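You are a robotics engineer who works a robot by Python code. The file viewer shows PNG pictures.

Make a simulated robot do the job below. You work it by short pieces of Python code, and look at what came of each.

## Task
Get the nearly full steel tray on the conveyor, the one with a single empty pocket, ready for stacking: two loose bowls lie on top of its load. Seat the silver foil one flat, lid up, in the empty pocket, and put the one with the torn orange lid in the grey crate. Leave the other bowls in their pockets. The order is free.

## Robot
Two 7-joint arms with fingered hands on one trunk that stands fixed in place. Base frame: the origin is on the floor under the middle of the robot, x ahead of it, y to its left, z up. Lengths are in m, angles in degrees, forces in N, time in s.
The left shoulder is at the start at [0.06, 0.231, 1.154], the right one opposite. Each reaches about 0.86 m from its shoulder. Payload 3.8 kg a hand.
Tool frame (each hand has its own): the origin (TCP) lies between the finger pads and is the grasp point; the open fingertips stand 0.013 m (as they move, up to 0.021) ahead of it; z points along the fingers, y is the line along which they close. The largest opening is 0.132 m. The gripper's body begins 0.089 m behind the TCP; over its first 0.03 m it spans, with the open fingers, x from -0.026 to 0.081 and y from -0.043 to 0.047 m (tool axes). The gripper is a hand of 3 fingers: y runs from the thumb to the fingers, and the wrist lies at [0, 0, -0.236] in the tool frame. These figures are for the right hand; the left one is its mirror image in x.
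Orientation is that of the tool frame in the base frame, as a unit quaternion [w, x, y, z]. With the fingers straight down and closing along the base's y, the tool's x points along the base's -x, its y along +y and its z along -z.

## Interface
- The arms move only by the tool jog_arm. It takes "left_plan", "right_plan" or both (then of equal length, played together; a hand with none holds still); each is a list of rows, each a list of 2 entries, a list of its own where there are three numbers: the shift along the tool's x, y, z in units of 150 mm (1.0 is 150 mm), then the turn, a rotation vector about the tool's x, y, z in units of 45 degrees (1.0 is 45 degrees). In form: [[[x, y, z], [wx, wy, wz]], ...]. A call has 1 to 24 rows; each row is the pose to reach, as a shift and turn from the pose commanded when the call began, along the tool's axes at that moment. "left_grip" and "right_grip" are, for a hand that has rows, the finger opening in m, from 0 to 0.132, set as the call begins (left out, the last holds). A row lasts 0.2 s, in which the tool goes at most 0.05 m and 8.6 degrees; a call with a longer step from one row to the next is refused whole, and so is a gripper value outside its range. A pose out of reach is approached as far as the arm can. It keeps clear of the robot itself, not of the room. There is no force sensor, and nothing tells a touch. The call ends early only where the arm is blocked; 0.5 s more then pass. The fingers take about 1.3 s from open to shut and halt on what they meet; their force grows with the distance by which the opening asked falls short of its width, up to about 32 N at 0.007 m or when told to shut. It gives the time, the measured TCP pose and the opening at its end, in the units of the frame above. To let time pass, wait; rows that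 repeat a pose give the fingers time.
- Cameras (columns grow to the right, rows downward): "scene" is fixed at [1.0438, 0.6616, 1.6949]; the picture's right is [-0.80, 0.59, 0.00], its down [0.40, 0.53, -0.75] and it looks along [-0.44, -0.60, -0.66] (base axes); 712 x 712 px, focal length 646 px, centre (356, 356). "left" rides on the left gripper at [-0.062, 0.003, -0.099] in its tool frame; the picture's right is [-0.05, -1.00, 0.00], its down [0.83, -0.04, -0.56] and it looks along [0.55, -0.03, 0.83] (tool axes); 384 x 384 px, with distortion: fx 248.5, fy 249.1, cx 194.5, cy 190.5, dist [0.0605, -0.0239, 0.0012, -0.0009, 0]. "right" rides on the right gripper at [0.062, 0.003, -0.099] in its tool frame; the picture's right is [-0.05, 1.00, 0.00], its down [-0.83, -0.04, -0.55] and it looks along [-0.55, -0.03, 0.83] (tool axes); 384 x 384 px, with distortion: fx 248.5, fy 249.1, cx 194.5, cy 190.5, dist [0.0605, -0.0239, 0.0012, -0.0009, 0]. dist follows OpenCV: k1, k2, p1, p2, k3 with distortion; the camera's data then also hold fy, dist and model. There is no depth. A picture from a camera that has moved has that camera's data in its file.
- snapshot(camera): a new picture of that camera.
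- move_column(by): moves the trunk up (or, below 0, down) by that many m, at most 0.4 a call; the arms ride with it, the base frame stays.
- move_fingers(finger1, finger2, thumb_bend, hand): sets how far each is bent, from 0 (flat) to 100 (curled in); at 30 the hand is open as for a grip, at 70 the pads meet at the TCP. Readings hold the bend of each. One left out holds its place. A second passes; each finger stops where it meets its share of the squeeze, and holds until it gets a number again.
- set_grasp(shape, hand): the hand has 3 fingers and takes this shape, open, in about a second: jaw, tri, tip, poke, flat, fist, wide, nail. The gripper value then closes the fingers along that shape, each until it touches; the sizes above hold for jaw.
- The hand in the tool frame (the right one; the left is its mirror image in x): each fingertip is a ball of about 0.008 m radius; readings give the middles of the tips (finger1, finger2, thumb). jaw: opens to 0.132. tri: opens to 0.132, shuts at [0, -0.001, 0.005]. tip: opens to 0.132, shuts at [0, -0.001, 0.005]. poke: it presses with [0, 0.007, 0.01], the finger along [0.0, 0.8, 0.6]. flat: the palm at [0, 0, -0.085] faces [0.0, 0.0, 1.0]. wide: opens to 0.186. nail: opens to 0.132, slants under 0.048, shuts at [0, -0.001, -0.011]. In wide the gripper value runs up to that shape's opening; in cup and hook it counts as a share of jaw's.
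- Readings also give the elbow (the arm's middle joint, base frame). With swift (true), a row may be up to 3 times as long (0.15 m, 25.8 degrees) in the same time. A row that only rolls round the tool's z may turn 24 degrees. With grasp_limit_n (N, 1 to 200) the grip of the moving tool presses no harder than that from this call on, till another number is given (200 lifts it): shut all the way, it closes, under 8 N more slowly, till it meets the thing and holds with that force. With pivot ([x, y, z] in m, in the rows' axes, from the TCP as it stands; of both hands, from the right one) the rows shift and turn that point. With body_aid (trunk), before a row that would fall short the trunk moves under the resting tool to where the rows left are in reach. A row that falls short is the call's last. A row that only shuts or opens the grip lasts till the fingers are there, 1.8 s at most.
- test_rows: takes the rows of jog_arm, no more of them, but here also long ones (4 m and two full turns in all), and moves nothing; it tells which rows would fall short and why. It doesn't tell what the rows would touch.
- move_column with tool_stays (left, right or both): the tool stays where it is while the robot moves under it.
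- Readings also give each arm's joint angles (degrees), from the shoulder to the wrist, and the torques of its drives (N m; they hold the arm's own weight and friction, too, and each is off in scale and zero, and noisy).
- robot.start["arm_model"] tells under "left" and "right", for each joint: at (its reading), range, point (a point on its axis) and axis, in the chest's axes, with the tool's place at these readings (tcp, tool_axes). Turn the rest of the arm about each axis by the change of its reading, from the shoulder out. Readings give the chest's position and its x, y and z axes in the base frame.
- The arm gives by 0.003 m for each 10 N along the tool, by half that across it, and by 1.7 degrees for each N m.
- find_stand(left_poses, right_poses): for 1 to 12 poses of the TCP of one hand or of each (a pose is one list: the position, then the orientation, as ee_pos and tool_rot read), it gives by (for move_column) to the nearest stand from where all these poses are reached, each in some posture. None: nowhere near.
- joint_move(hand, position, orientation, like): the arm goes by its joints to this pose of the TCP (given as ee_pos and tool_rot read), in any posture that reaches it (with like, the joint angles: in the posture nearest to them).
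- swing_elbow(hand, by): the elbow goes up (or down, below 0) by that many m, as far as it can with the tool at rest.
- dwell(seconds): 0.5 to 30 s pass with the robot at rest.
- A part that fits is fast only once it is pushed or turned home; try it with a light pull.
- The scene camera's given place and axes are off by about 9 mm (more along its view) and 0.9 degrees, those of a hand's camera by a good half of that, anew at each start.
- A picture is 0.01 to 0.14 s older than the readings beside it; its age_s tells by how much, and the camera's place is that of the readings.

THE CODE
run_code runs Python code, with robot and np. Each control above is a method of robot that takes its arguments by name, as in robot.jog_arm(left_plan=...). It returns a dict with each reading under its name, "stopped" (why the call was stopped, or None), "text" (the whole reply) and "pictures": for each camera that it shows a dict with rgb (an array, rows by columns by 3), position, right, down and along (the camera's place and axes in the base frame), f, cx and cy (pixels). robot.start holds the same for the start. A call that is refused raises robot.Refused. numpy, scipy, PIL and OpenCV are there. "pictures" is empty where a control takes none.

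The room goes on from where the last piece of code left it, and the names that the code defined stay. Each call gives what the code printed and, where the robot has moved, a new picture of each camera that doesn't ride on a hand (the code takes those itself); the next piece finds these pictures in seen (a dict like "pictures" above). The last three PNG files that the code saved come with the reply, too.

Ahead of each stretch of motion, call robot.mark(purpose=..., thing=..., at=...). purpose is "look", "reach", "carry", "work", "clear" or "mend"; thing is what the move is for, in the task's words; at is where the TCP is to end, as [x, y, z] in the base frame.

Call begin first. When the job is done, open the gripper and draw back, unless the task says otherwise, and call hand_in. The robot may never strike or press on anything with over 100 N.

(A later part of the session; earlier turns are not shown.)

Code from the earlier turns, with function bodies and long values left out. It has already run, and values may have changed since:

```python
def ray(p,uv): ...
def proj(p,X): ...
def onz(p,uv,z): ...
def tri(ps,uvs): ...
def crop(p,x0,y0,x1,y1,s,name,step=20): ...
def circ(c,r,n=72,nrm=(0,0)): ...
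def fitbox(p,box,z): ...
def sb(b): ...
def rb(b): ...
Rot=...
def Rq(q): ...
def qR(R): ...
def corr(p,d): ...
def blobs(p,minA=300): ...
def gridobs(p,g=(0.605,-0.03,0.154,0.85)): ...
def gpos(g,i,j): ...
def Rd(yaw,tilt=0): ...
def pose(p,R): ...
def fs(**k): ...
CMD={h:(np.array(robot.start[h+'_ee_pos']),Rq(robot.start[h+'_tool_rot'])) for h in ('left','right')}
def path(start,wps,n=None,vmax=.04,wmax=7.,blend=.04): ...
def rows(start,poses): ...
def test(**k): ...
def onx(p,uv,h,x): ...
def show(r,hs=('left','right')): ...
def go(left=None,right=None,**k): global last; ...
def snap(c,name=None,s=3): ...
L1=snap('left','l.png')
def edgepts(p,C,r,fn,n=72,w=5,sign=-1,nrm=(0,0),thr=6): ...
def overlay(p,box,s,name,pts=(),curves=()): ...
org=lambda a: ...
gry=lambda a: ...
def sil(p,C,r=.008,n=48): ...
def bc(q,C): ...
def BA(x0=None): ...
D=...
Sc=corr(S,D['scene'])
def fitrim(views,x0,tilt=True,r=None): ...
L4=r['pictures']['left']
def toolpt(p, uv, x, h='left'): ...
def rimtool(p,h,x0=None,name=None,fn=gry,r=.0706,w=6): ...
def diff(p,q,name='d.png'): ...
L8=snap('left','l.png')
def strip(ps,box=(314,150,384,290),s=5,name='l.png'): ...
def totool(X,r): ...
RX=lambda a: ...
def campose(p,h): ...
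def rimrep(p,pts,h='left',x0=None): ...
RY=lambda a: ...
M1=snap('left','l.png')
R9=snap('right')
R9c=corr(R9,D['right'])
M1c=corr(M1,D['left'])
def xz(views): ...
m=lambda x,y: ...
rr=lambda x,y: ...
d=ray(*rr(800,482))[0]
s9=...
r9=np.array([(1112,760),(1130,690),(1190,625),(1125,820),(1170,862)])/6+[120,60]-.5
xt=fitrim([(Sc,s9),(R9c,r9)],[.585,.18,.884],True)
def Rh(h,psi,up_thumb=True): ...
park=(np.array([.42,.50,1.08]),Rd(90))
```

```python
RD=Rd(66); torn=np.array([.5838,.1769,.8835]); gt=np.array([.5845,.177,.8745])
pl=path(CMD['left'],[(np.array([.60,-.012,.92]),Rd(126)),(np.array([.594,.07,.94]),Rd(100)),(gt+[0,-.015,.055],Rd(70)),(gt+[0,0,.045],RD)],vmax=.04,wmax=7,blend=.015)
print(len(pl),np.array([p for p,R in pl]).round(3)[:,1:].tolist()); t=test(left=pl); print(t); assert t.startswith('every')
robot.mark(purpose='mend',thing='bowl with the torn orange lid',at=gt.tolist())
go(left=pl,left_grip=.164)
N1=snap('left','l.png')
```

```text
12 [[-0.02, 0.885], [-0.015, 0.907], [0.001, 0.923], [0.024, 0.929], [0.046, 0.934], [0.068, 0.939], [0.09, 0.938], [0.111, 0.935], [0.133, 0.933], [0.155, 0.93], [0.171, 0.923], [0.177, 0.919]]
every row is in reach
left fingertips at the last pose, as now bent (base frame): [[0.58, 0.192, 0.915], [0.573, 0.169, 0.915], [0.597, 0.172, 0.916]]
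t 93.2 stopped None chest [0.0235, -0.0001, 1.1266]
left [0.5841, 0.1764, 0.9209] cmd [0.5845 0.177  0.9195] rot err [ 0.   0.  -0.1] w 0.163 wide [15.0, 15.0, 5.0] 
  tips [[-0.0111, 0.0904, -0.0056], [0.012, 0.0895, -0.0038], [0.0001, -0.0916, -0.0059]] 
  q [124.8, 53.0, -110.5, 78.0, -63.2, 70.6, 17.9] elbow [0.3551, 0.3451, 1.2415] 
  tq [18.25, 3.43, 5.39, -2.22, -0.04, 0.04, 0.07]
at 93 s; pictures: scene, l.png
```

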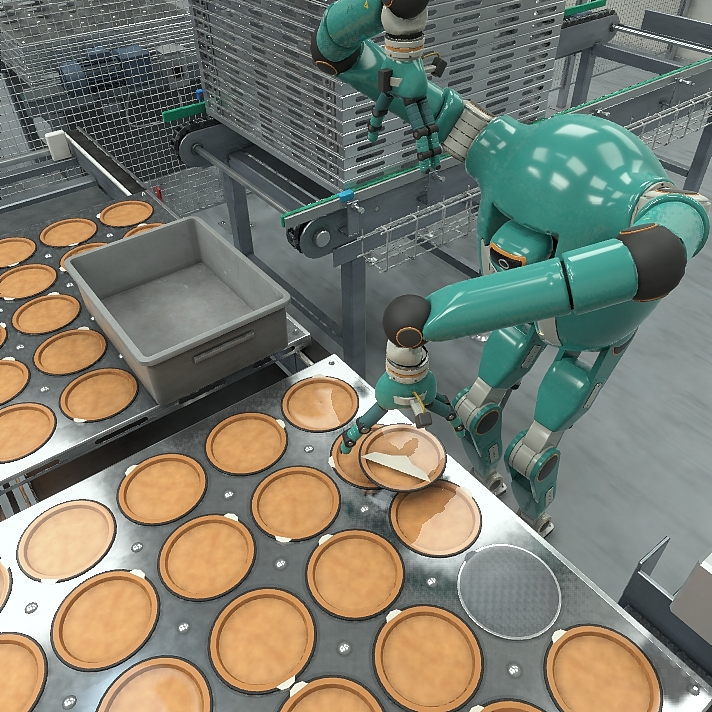

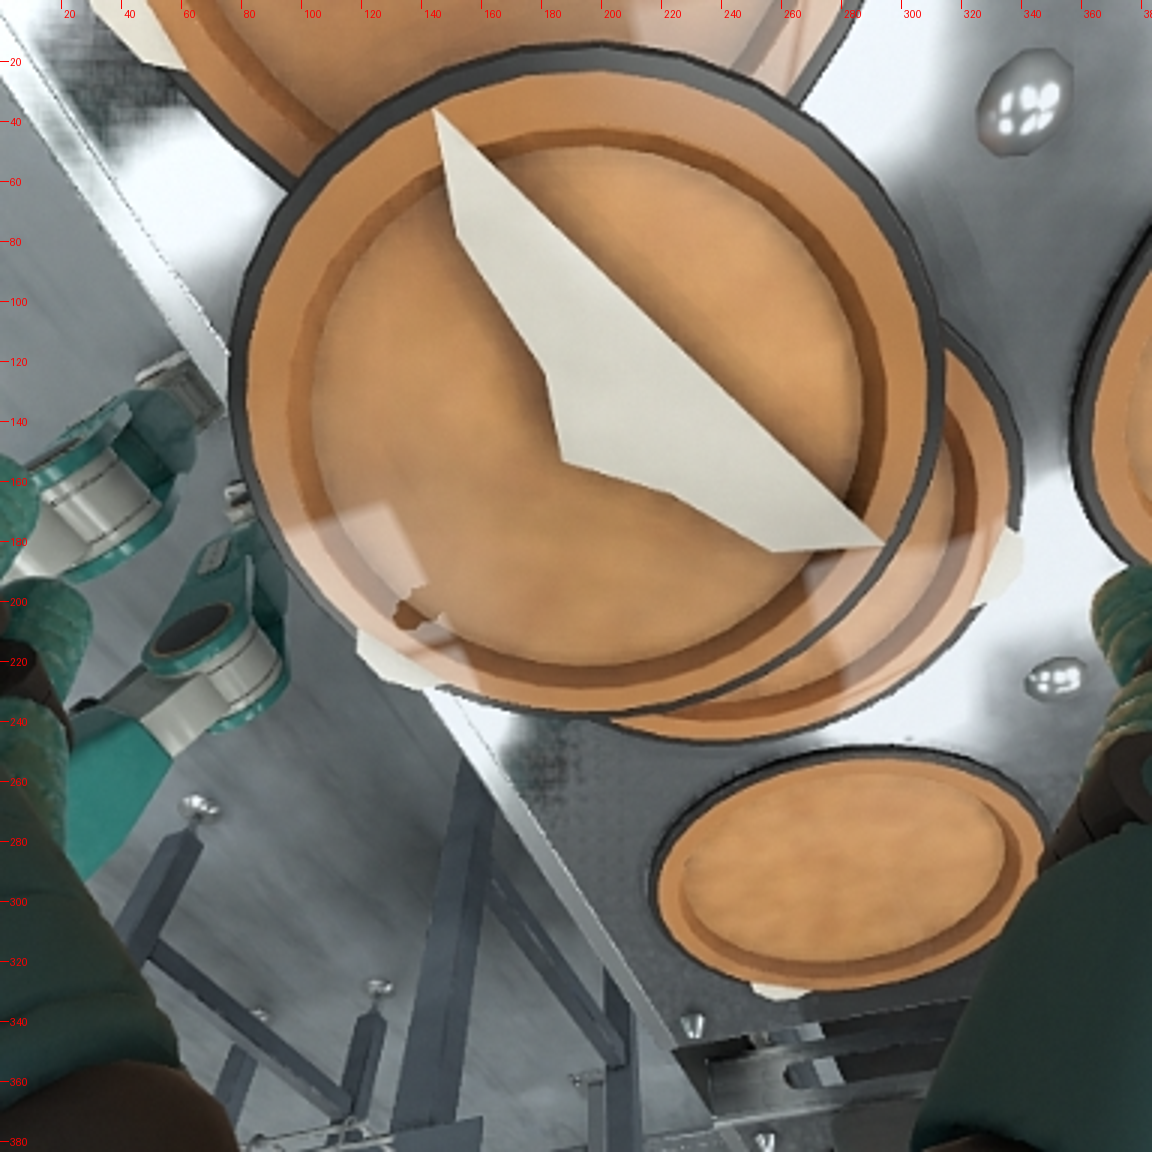

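```python
pn=np.array([(600,41),(520,47),(440,72),(350,125),(280,200),(240,285),(228,380),(238,470),(275,555),(330,620),(500,707),(590,719),(680,708),(780,668),(865,598),(920,510),(946,410),(940,315),(910,230),(865,160),(805,108),(710,58)])/3-.5
xn=fitrim([(corr(N1,D['left']),pn)],torn,True,.070)
c=(xn[:2]+torn[:2])/2; gt=np.array([c[0]+.0008,c[1],.8745]); assert np.linalg.norm(c-torn[:2])<.005
go(left=path(CMD['left'],[(gt,RD)],n=4),left_grip=.158)
go(left=[CMD['left']],left_grip=0.0,grasp_limit_n=5)
edge=np.array([.5245,.205,.8738])
robot.mark(purpose='work',thing='bowl with the torn orange lid',at=edge.tolist())
pl=path(CMD['left'],[(gt*.5+edge*.5+[0,0,.0015],RD),(edge,RD)],vmax=.011,blend=.01); print(len(pl))
go(left=pl)
N2=snap('left','l.png'); S10=snap('scene'); crop(S10,370,380,520,510,9,'s.png',10)
```

```text
[0.5839 0.1794 0.887  0.07   0.0065 0.0037] rms 0.44
t 94.3 stopped None chest [0.0236, 0.0, 1.1265]
left [0.5852, 0.1779, 0.8743] cmd [0.5847 0.1782 0.8745] rot err [ 0.   0.  -0.2] w 0.1587 wide [18.0, 18.0, 8.0] 
  tips [[-0.0123, 0.0865, -0.002], [0.0112, 0.0874, -0.0035], [-0.0002, -0.0881, -0.0034]] 
  q [120.6, 51.6, -111.2, 78.1, -65.5, 66.3, 18.8] elbow [0.3599, 0.3441, 1.2211] 
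  tq [18.22, 4.05, 5.24, -2.06, -0.12, -0.09, 0.11]
t 95.8 stopped None chest [0.0235, 0.0, 1.1266]
left [0.5838, 0.1789, 0.8763] cmd [0.5847 0.1782 0.8745] rot err [ 0.   0.  -0.2] w 0.1372 wide [28.0, 28.0, 28.0] 
  tips [[-0.0121, 0.0761, 0.0039], [0.0123, 0.0767, 0.0034], [0.0006, -0.0797, 0.0014]] 
  q [120.7, 51.6, -111.2, 78.1, -65.5, 66.3, 18.8] elbow [0.3631, 0.3465, 1.2191] 
  tq [17.2, 3.61, 4.99, -2.33, 0.01, -0.03, 0.03]
8
t 97.9 stopped None chest [0.0236, -0.0002, 1.1265]
left [0.5253, 0.2064, 0.8761] cmd [0.5245 0.205  0.8738] rot err [ 0.3  0.  -0. ] w 0.1358 wide [28.0, 28.0, 28.0] 
  tips [[-0.0122, 0.0767, 0.0051], [0.0123, 0.0767, 0.0034], [-0.0012, -0.081, 0.0009]] 
  q [123.5, 62.3, -113.8, 96.8, -71.1, 62.4, 26.7] elbow [0.3313, 0.3976, 1.2395] 
  tq [14.01, 3.03, 3.82, -0.85, 0.18, 0.43, 0.08]
at 98 s; pictures: scene, l.png, s.png
```

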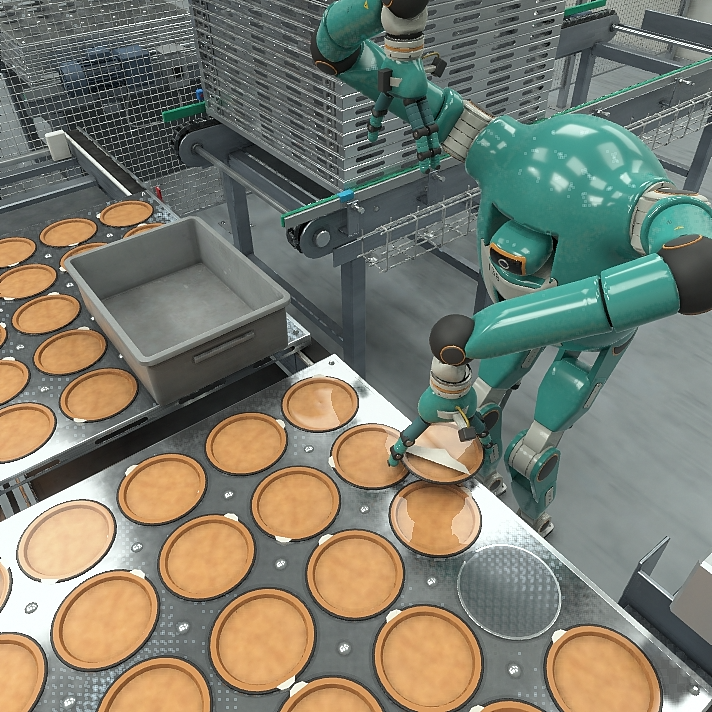

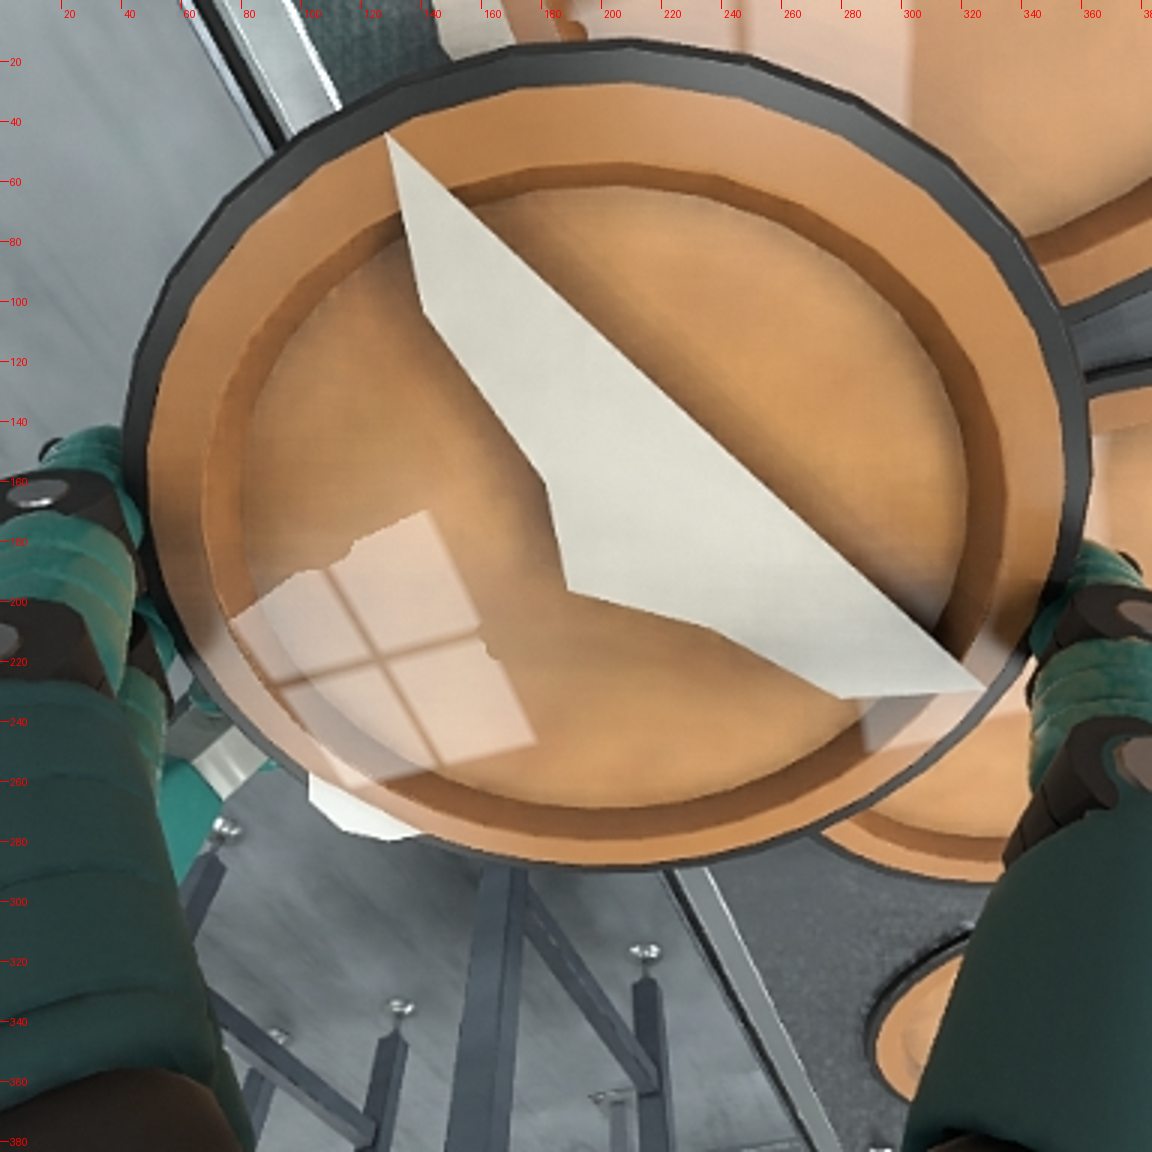

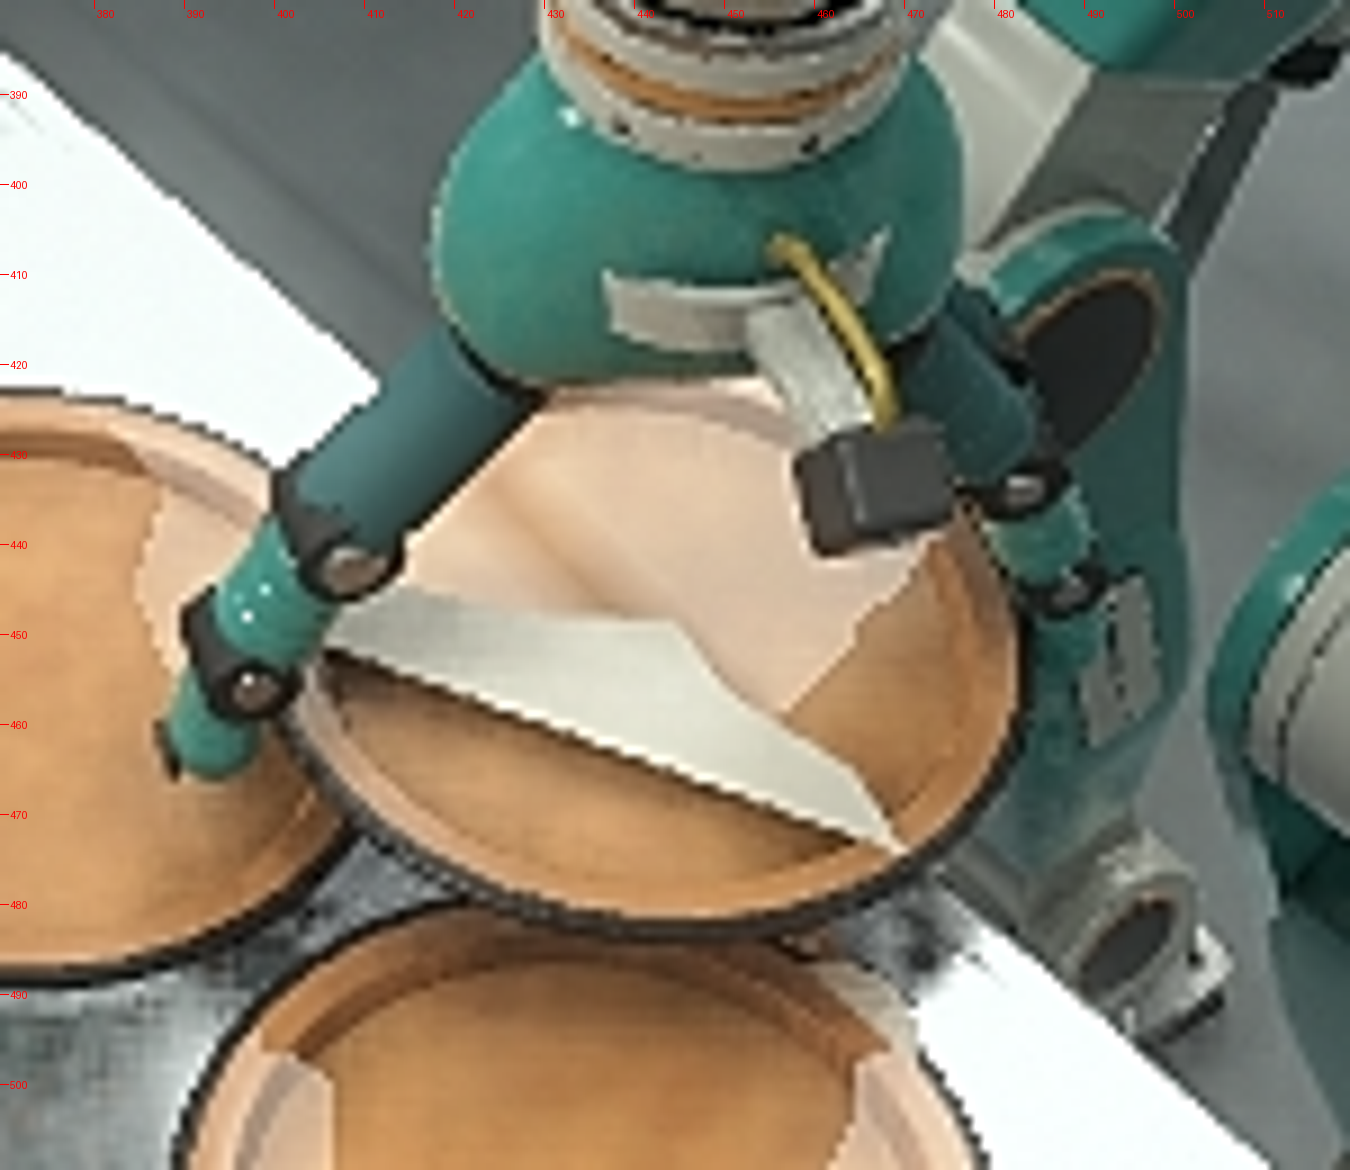

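```python
pn2=[(632,38),(515,45),(400,80),(300,132),(225,198),(168,278),(135,360),(122,430),(180,655),(225,715),(295,770),(430,838),(520,865),(620,872),(720,862),(810,835),(900,787),(980,722),(1085,540),(1094,470),(1088,400),(1060,305),(1015,230),(947,155),(855,93),(750,56)]
xn2=rimrep(N2,pn2); N2c=corr(N2,D['left'])
print('edge',onz(N2c,np.array([(205,0),(287,150),(675,870),(815,1150)])/3-.5,.8545)[:,0].round(4),'inner',onz(N2c,np.array([(280,0),(340,108),(706,870),(838,1150)])/3-.5,.8555)[:,0].round(4))
s10=np.array([(282,715),(350,815),(480,900),(680,943),(830,920),(940,850),(1010,750),(1031,650)])/9+[370,380]-.5
fitrim([(Sc,s10)],xn2[:3],False,.0705); fitrim([(Sc,s10),(N2c,np.array(pn2)/3-.5)],xn2[:3],True)
R10=snap('right'); crop(R10,250,110,384,210,9,'r.png',10)
```

```text
[ 0.5266  0.2078  0.8855  0.07    0.0337 -0.0102] rms 0.74
centre [-0.0007 -0.002  -0.0088] at fingers/thumb [[-0.0118, 0.0671, -0.0069], [0.0119, 0.0669, -0.0068], [0.0001, -0.072, -0.0108]]
edge [0.5051 0.5053 0.5068 0.5052] inner [0.5145 0.5154 0.515  0.5141]
[ 0.5111  0.1928  0.8567  0.0705 -0.     -0.    ] rms 0.26
[ 0.5264  0.2068  0.884   0.0711  0.0309 -0.0095] rms 0.84
at 98 s; pictures: r.png
```

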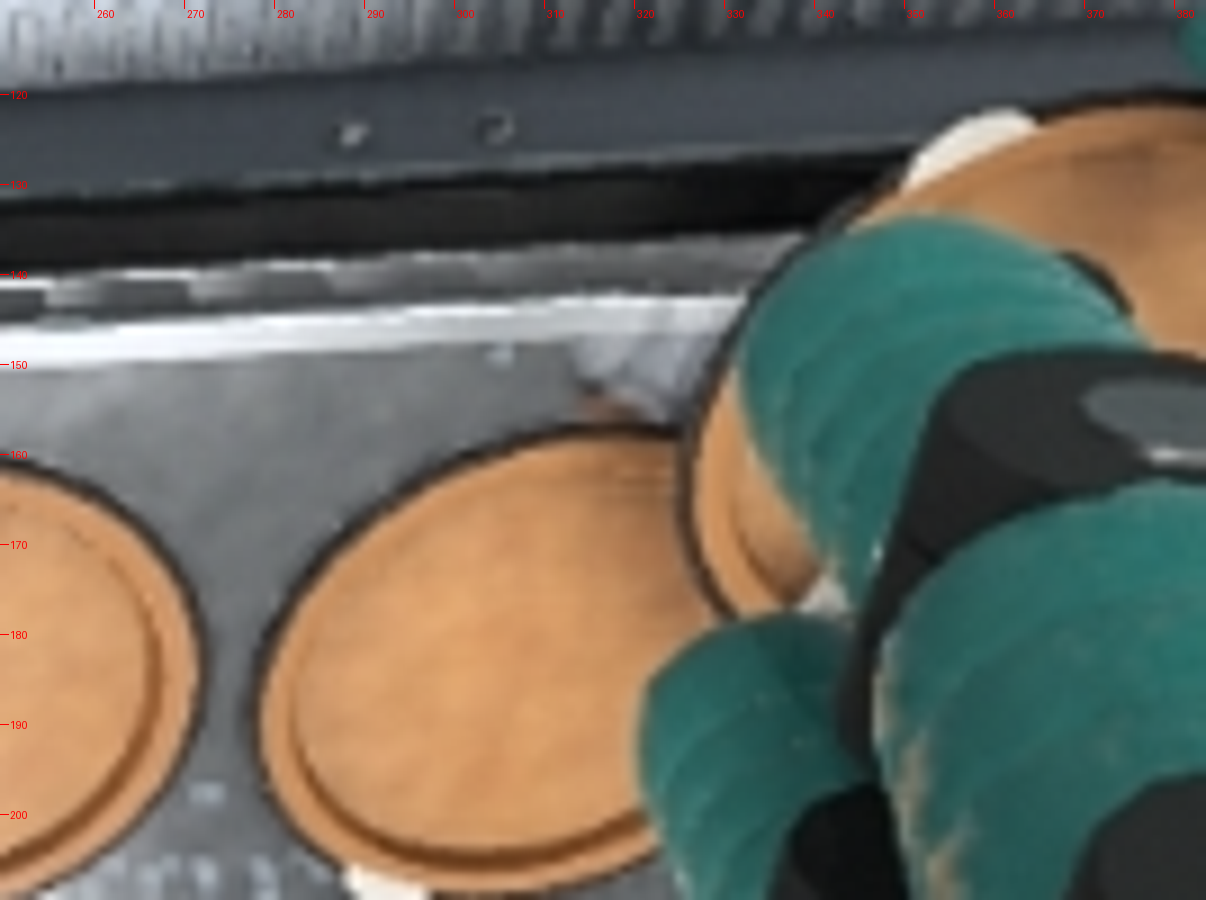

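```python
print('thumb L4',toolpt(L4,np.array((898,590))/3-.5,-.010),toolpt(L4,np.array((1118,750))/3-.5,-.012),'finger',toolpt(L4,np.array((268,483))/3-.5,-.021),toolpt(L4,np.array((66,625))/3-.5,-.022))
print('thumb L8',toolpt(L8,np.array((765,580))/3-.5,-.010),toolpt(L8,np.array((997,715))/3-.5,-.012),'finger',toolpt(L8,np.array((424,484))/3-.5,-.021),toolpt(L8,np.array((230,604))/3-.5,-.022))
edge=np.array([.520,.2045,.8745])
robot.mark(purpose='work',thing='bowl with the torn orange lid',at=edge.tolist())
go(left=[(edge,RD)])
robot.mark(purpose='clear',thing='bowl with the torn orange lid',at=[.42,.50,1.08])
go(left=[CMD['left']],left_grip=.154)
N3=snap('left','l.png'); diff(N2,N3)
```

```text
thumb L4 [-0.01   -0.0433 -0.0172] [-0.012  -0.0545 -0.0479] finger [-0.021   0.0432 -0.0141] [-0.022   0.0506 -0.046 ]
thumb L8 [-0.01   -0.0248 -0.016 ] [-0.012  -0.0441 -0.0435] finger [-0.021   0.0232 -0.0123] [-0.022   0.0372 -0.0419]
t 98.5 stopped None chest [0.0235, 0.0001, 1.1276]
left [0.5197, 0.2051, 0.876] cmd [0.52   0.2045 0.8745] rot err [ 0.3  0.  -0.2] w 0.1358 wide [28.0, 28.0, 29.0] 
  tips [[-0.0119, 0.0771, 0.0043], [0.0123, 0.0767, 0.0034], [-0.0012, -0.081, 0.0009]] 
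  q [123.8, 62.2, -114.7, 97.6, -71.0, 61.6, 27.3] elbow [0.3262, 0.3957, 1.2449] 
  tq [14.51, 2.19, 4.68, -1.09, 0.07, 0.19, 0.1]
t 100.0 stopped None chest [0.0236, 0.0003, 1.1277]
left [0.5199, 0.2051, 0.8759] cmd [0.52   0.2045 0.8745] rot err [ 0.   0.  -0.2] w 0.1523 wide [20.0, 20.0, 17.0] 
  tips [[-0.0119, 0.0849, -0.0009], [0.012, 0.0858, -0.0013], [0.0006, -0.086, -0.0014]] 
  q [123.7, 62.1, -114.6, 97.4, -70.9, 61.8, 27.1] elbow [0.3299, 0.3949, 1.2425] 
  tq [15.87, 2.48, 5.62, -1.83, -0.05, -0.03, 0.06]
at 100 s; pictures: scene, l.png, d.png
```

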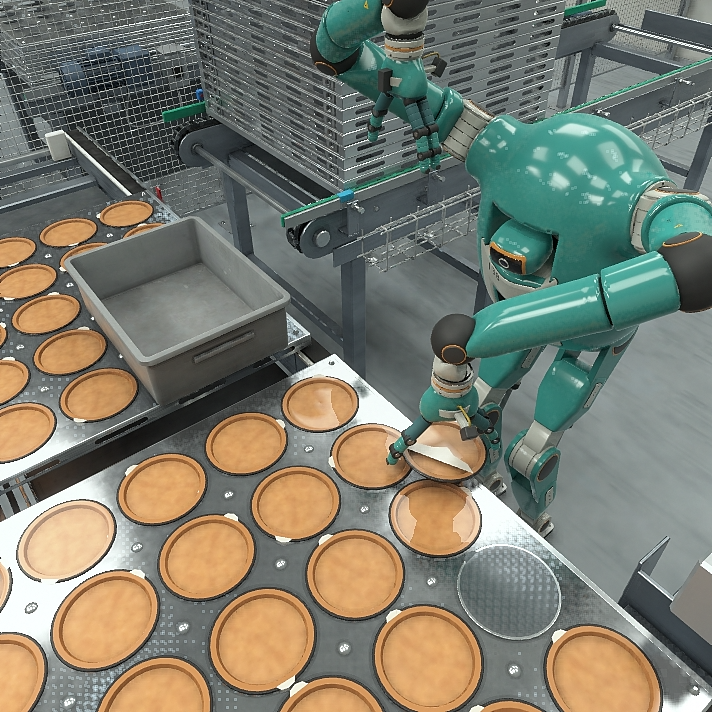

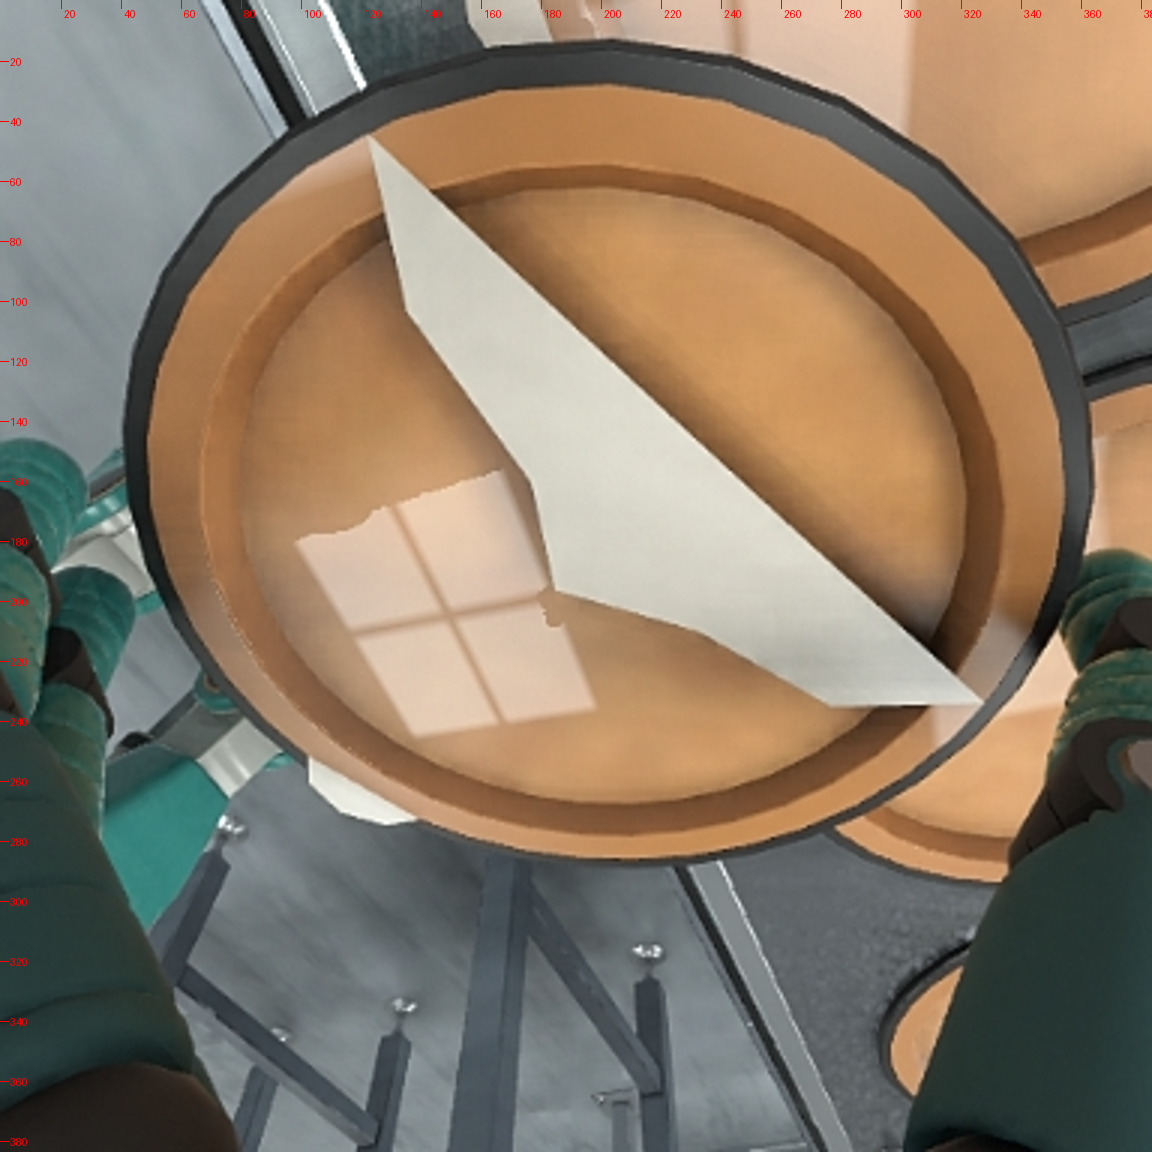

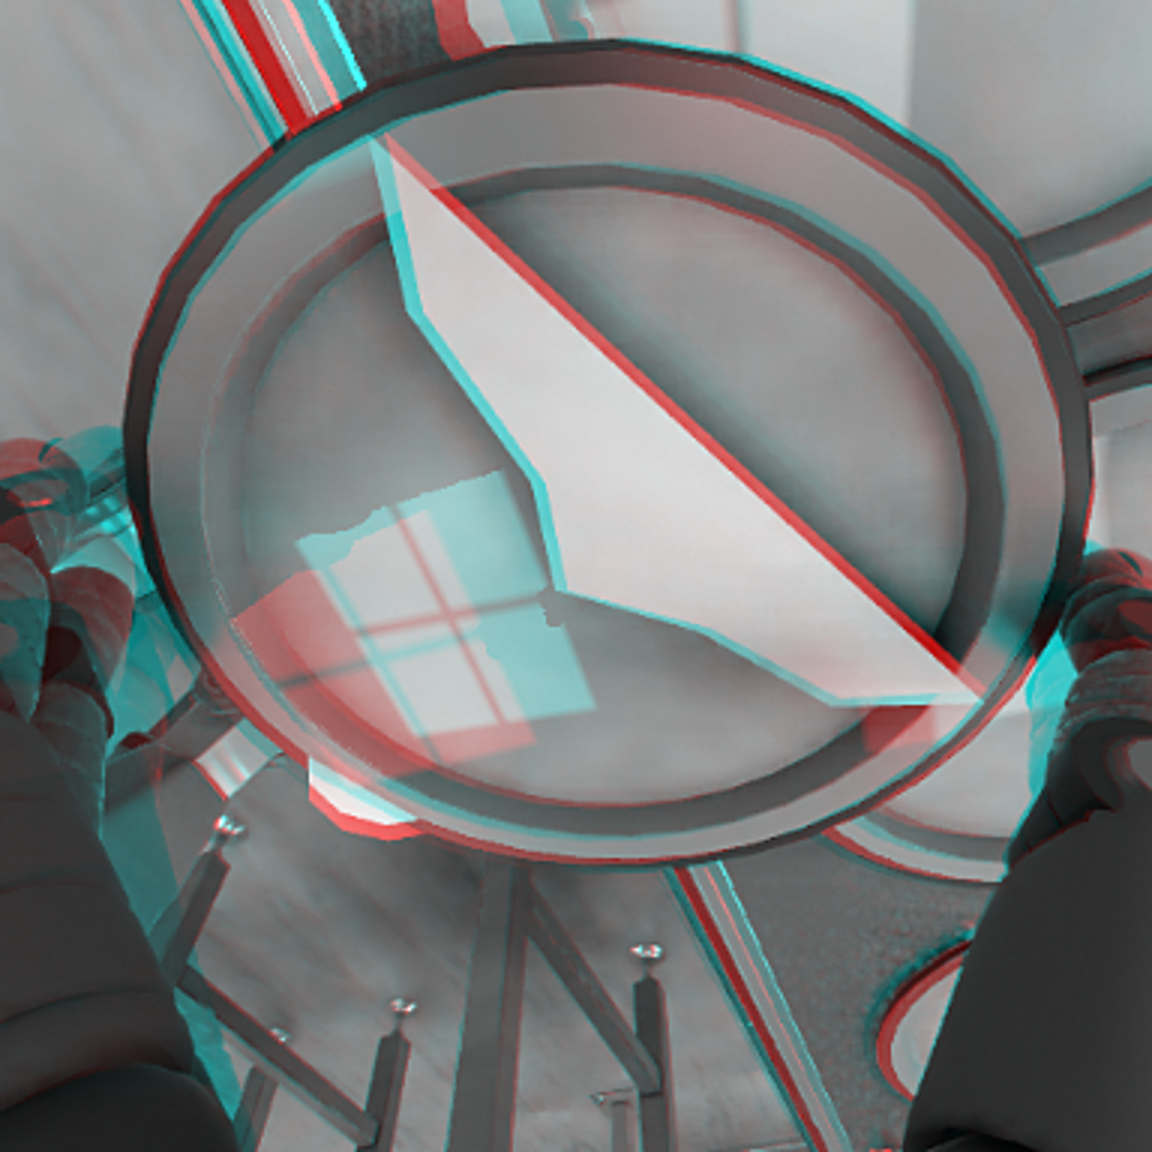

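```python
pn3=[(615,38),(497,45),(385,82),(288,133),(215,200),(162,280),(133,360),(123,440),(137,560),(180,660),(225,715),(295,765),(430,828),(520,855),(620,866),(720,860),(810,836),(900,790),(980,727),(1045,645),(1085,555),(1095,480),(1088,395),(1058,310),(1008,230),(940,160),(845,95),(735,57)]
xb=rimrep(N3,pn3)
print('wheel',tri([Sc,corr(L1,D['left'])],[(322,238),(236,367.5)]))
w=tri([Sc,corr(L1,D['left'])],[(322,238),(236,367.5)])[0]
def ony(p,uv,y):
    d=ray(p,uv)[0]; return (p['position']+d*(y-p['position'][1])/d[1]).round(3)
print([ony(Sc,uv,w[1]) for uv in [(282,218),(345,192),(385,265),(345,20)]])
H=40; RG=Rh(H,0,False); pinch=np.array([.492,xb[1],.8690]); g=pinch-.0045*RG[:,2]
pre=g-.078*RG[:,2]
n=20
pr=path(CMD['right'],[(np.array([.405,.02,1.04]),Rh(H,45,False)),(np.array([.42,.135,.905]),Rh(H,8,False)),(pre,RG)],n=n,vmax=.035,wmax=7,blend=.02)
l0=CMD['left'][0]
plf=path(CMD['left'],[(l0+[0,0,.06],RD),(np.array([.49,.30,1.02]),RD),(np.array([.44,.50,1.08]),RD)],n=13,vmax=.04,blend=.025); plf+=[plf[-1]]*(n-13)
print(np.array([p for p,R in pr]).round(3).tolist()); print(test(left=plf,right=pr))
```

```text
[0.5209 0.2077 0.8833 0.07   0.0649 0.0042] rms 1.45
centre [-0.0004 -0.0009 -0.0091] at fingers/thumb [[-0.0122, 0.0681, -0.0054], [0.0122, 0.068, -0.0047], [-0.0002, -0.0709, -0.0131]]
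wheel (array([ 0.22163969, -0.56768592,  0.79200347]), [np.float64(0.004003315283942165), np.float64(0.004003315283942114)])
[array([ 0.332, -0.568,  0.89 ]), array([ 0.138, -0.568,  0.898]), array([-0.004, -0.568,  0.615]), array([ 0.129, -0.568,  1.303])]
[[0.353, -0.116, 1.225], [0.357, -0.107, 1.213], [0.362, -0.094, 1.195], [0.367, -0.081, 1.177], [0.372, -0.068, 1.159], [0.377, -0.055, 1.142], [0.382, -0.041, 1.124], [0.387, -0.028, 1.106], [0.392, -0.015, 1.088], [0.397, -0.002, 1.07], [0.402, 0.011, 1.052], [0.406, 0.027, 1.032], [0.408, 0.046, 1.01], [0.411, 0.065, 0.987], [0.413, 0.085, 0.964], [0.416, 0.104, 0.941], [0.419, 0.124, 0.918], [0.423, 0.141, 0.893], [0.427, 0.151, 0.875], [0.429, 0.155, 0.869]]
every row is in reach
left fingertips at the last pose, as now bent (base frame): [[0.367, 0.546, 1.082], [0.357, 0.524, 1.082], [0.518, 0.465, 1.083]]
right fingertips at the last pose, as now bent (base frame): [[0.425, 0.169, 0.944], [0.441, 0.15, 0.944], [0.432, 0.159, 0.795]]
at 100 s; pictures: scene
```

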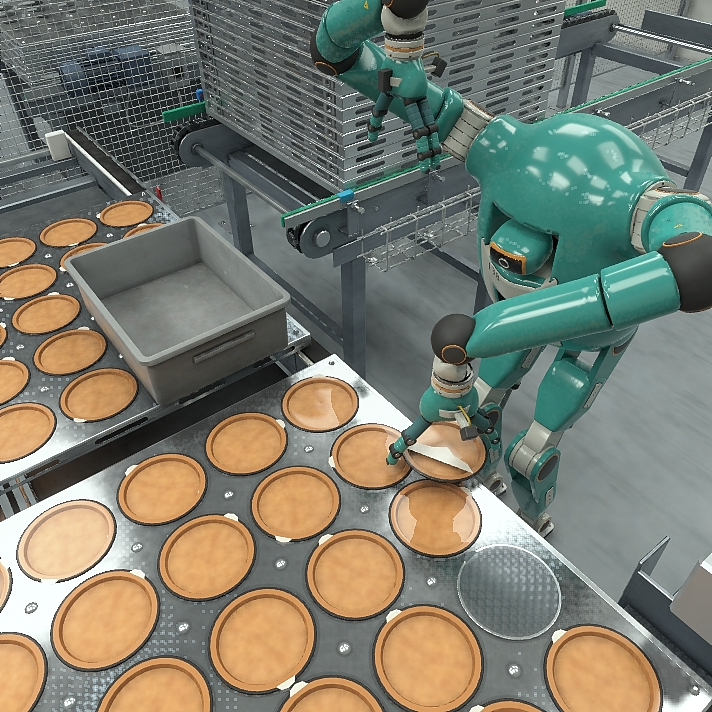

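```python
robot.mark(purpose='reach',thing='bowl with the torn orange lid',at=g.tolist())
go(left=plf,right=pr,right_grip=.056)
Q1=snap('right','r.png'); S11=snap('scene'); crop(S11,380,330,560,510,7,'s.png',10)
```

```text
t 104.4 stopped None chest [0.0234, 0.0002, 1.1251]
left [0.4396, 0.4989, 1.0803] cmd [0.44 0.5  1.08] rot err [ 0.   0.  -0.2] w 0.1521 wide [20.0, 20.0, 17.0] 
  tips [[-0.0119, 0.0849, -0.0009], [0.012, 0.0858, -0.0013], [0.0006, -0.086, -0.0014]] 
  q [143.5, 102.8, -111.1, 87.5, -71.8, 100.3, -13.0] elbow [0.1487, 0.5265, 1.2536] 
  tq [8.23, -5.51, 5.81, -1.58, 0.05, -0.1, 0.03]
right [0.4279, 0.1566, 0.8712] cmd [0.4288 0.1547 0.869 ] rot err [-0.3  0.2  0. ] w 0.0553 jaw [53.0, 53.0, 53.0] 
  tips [[0.0122, 0.0363, 0.0056], [-0.0118, 0.0358, 0.0046], [0.0, -0.0371, 0.0045]] 
  q [83.8, 22.7, -103.1, 111.8, -41.1, -78.2, 108.7] elbow [0.3551, -0.2512, 0.9801] 
  tq [13.08, 2.74, 5.44, 2.44, -0.73, -0.41, 0.02]
at 104 s; pictures: scene, r.png, s.png
```

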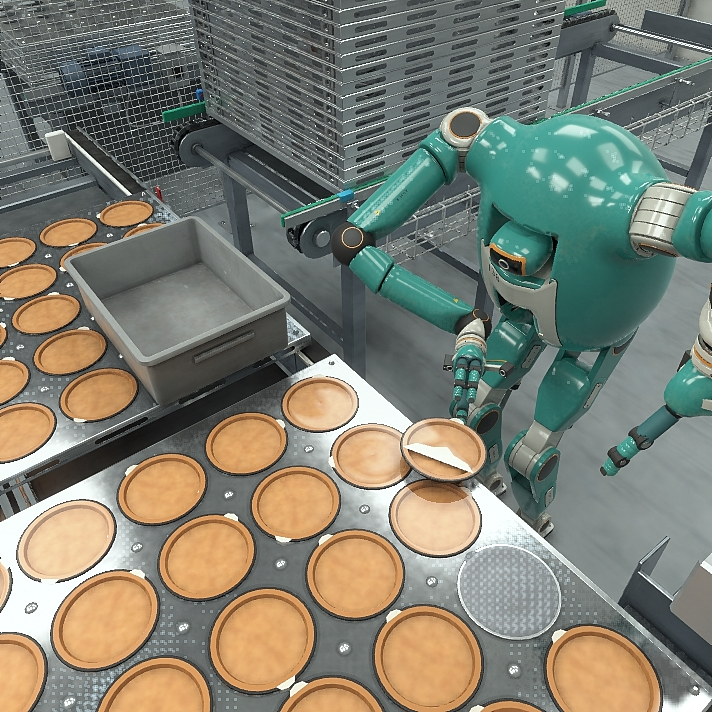

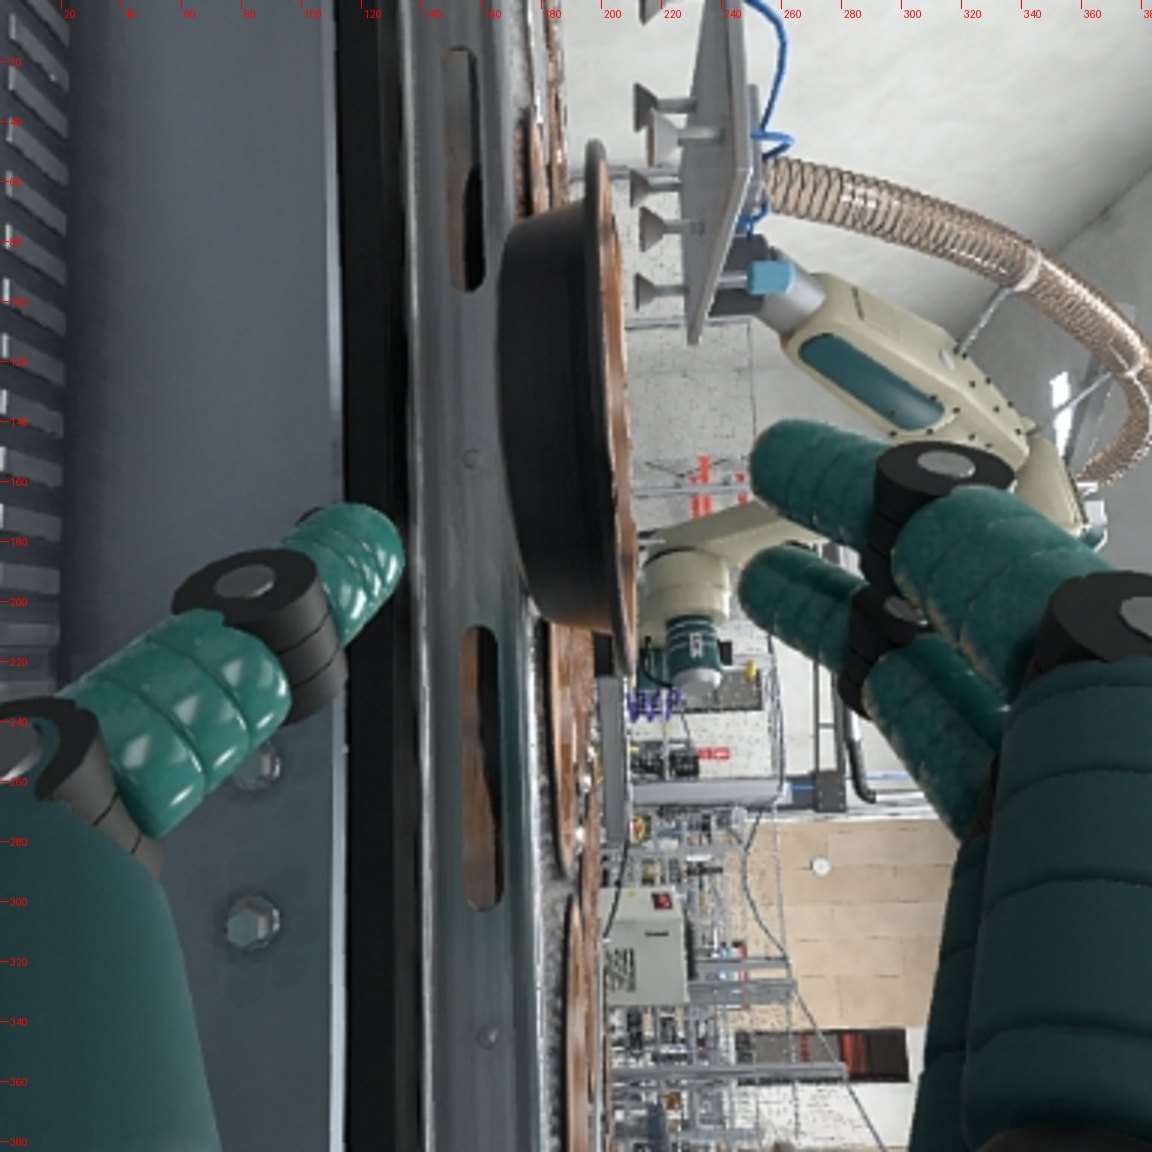

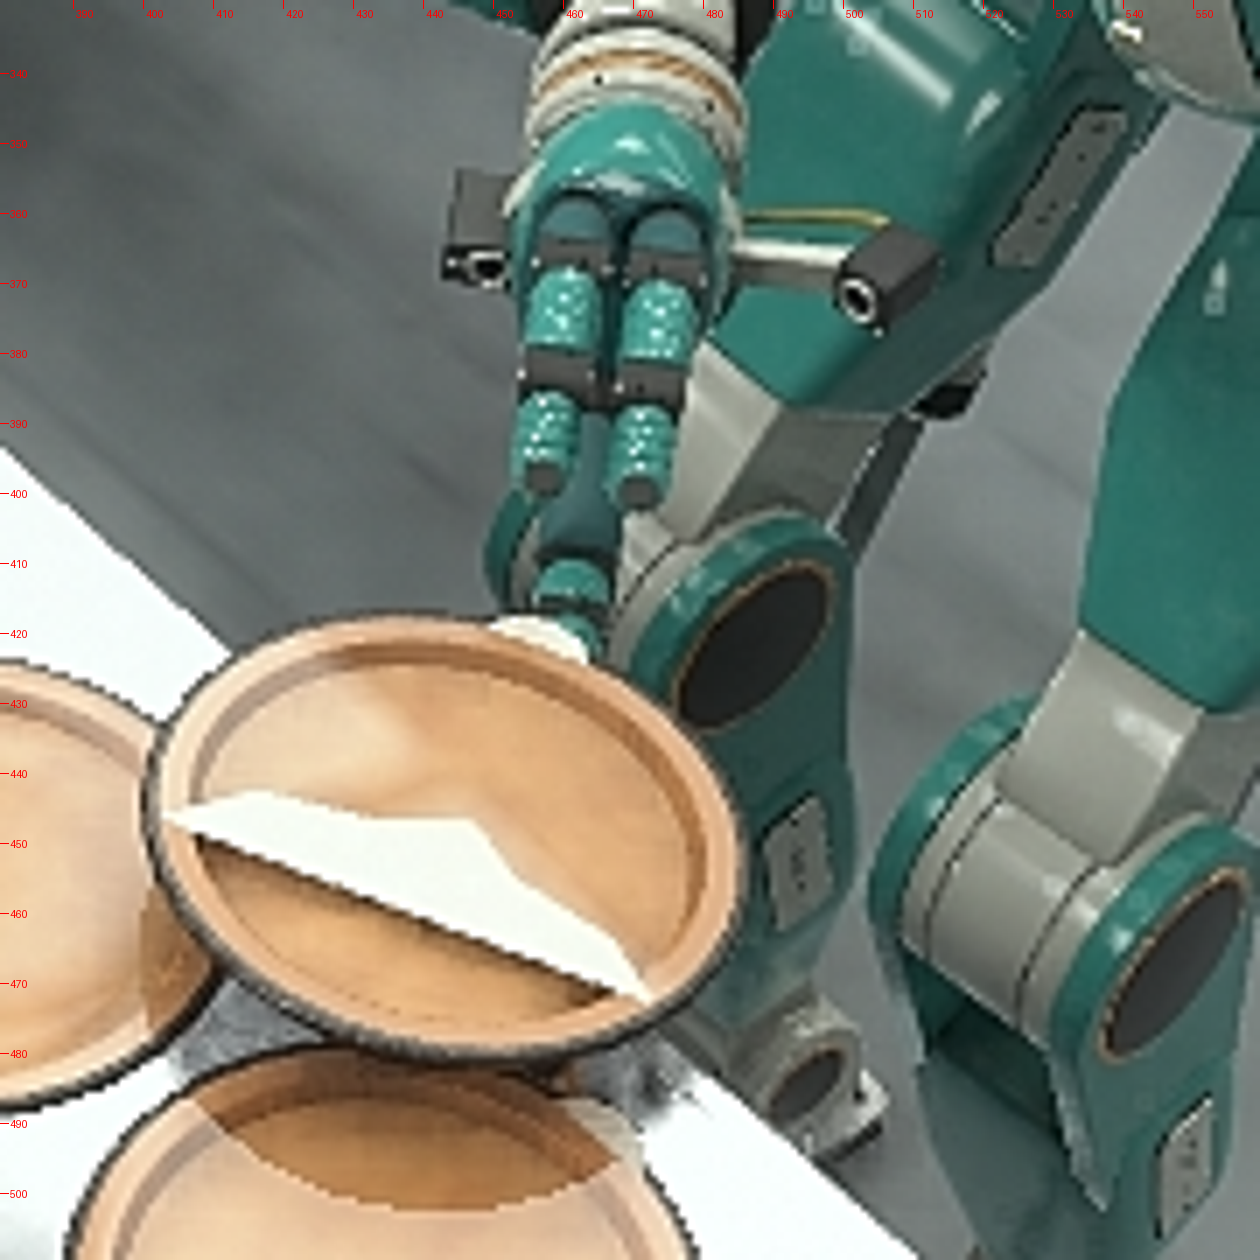

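```python
Q1c=corr(Q1,D['right'])
s11=np.array([(140,800),(165,710),(240,650),(400,614),(640,680),(715,765),(745,860),(730,940),(670,1010),(580,1052),(470,1063),(330,1035),(220,965),(160,880)])/7+[380,330]-.5
xb=fitrim([(Sc,s11),(corr(N3,D['left']),np.array([p for p in pn3 if p!=(137,560)])/3-.5)],[.521,.207,.883],True)
nrm=xb[4:6]; ax=np.array([-nrm[0],-nrm[1],1.]); ax/=np.linalg.norm(ax)
overlay(Q1c,(100,30,260,240),6,'r.png',[],[circ(xb[:3],xb[3],nrm=nrm),circ(xb[:3]-.026*ax,.052,nrm=nrm),np.array([[.505,.1,.8545],[.505,.2,.8545],[.505,.3,.8545],[.505,.2,.8545]])])
def onx_(p,uv,x):
    d=ray(p,uv)[0]; return (p['position']+d*(x-p['position'][0])/d[0]).round(4)
print('rail',xz([m(668,0),m(22,900),(Q1c,(113,30)),(Q1c,(115.5,330))]),onx_(Q1c,(134,30),.505),onx_(Q1c,(127,30),.49),onx_(Q1c,(131,330),.49))
print('base near',onx_(Q1c,(165.8,110),.469),'rim near',onx_(Q1c,(199.5,110),.451))
```

```text
[0.5208 0.2068 0.8822 0.0709 0.0634 0.0062] rms 1.33
rail (array([0.4889, 0.8131]), array([-0.0005,  0.0005,  0.    , -0.    ])) [0.505  0.2988 0.8251] [0.49   0.287  0.8235] [0.49   0.068  0.8232]
base near [0.469  0.2131 0.8539] rim near [0.451 0.204 0.876]
at 104 s; pictures: r.png
```

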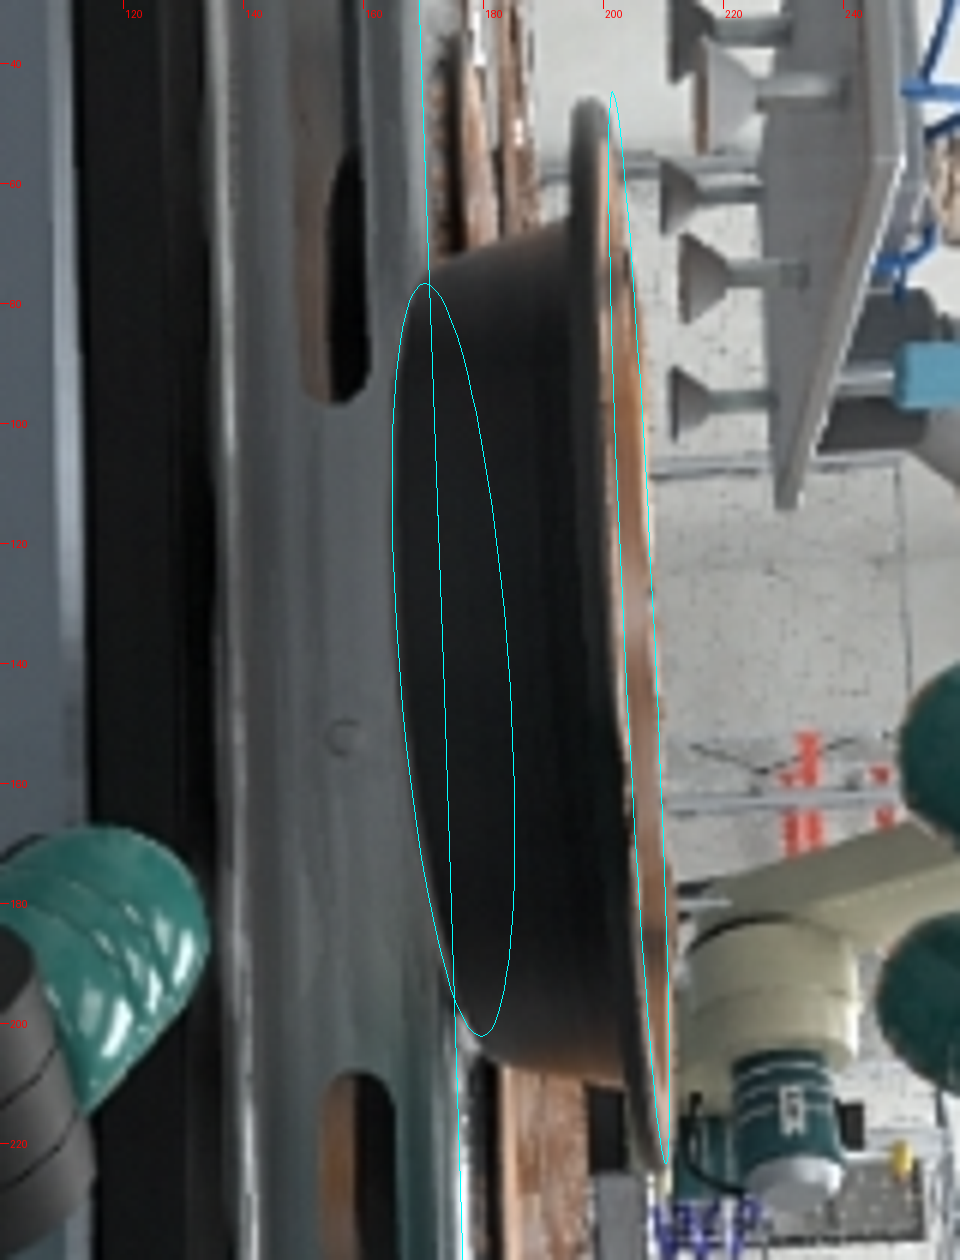

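```python
v=np.cross([0,0,1.],ax); RA=Rot.from_rotvec(v/np.linalg.norm(v)*np.arcsin(np.linalg.norm(v))).as_matrix()@RG
pinch=np.array([.4895,.2055,.8670]); g=pinch-.0045*RA[:,2]
robot.mark(purpose='reach',thing='bowl with the torn orange lid',at=g.tolist())
pl=path(CMD['right'],[(g-.055*RA[:,2],RA),(g,RA)],n=7,blend=.008); t=test(right=pl); print(t); assert t.startswith('every')
go(right=pl,right_grip=.040)
Q2=snap('right','r.png')
```

```text
every row is in reach
right fingertips at the last pose, as now bent (base frame): [[0.48, 0.216, 0.903], [0.496, 0.198, 0.904], [0.492, 0.207, 0.831]]
t 106.1 stopped None chest [0.0236, 0.0001, 1.1248]
right [0.4865, 0.2039, 0.8683] cmd [0.4861 0.2026 0.8668] rot err [ 0.2 -0.  -0. ] w 0.0394 jaw [58.0, 58.0, 58.0] 
  tips [[0.0119, 0.0281, 0.0048], [-0.0119, 0.0282, 0.0045], [-0.0002, -0.0295, 0.0042]] 
  q [86.3, 16.3, -100.5, 94.9, -41.3, -69.8, 113.7] elbow [0.3561, -0.2135, 0.9844] 
  tq [14.01, 1.5, 5.82, 1.63, -0.64, -0.52, -0.08]
at 106 s; pictures: scene, r.png
```

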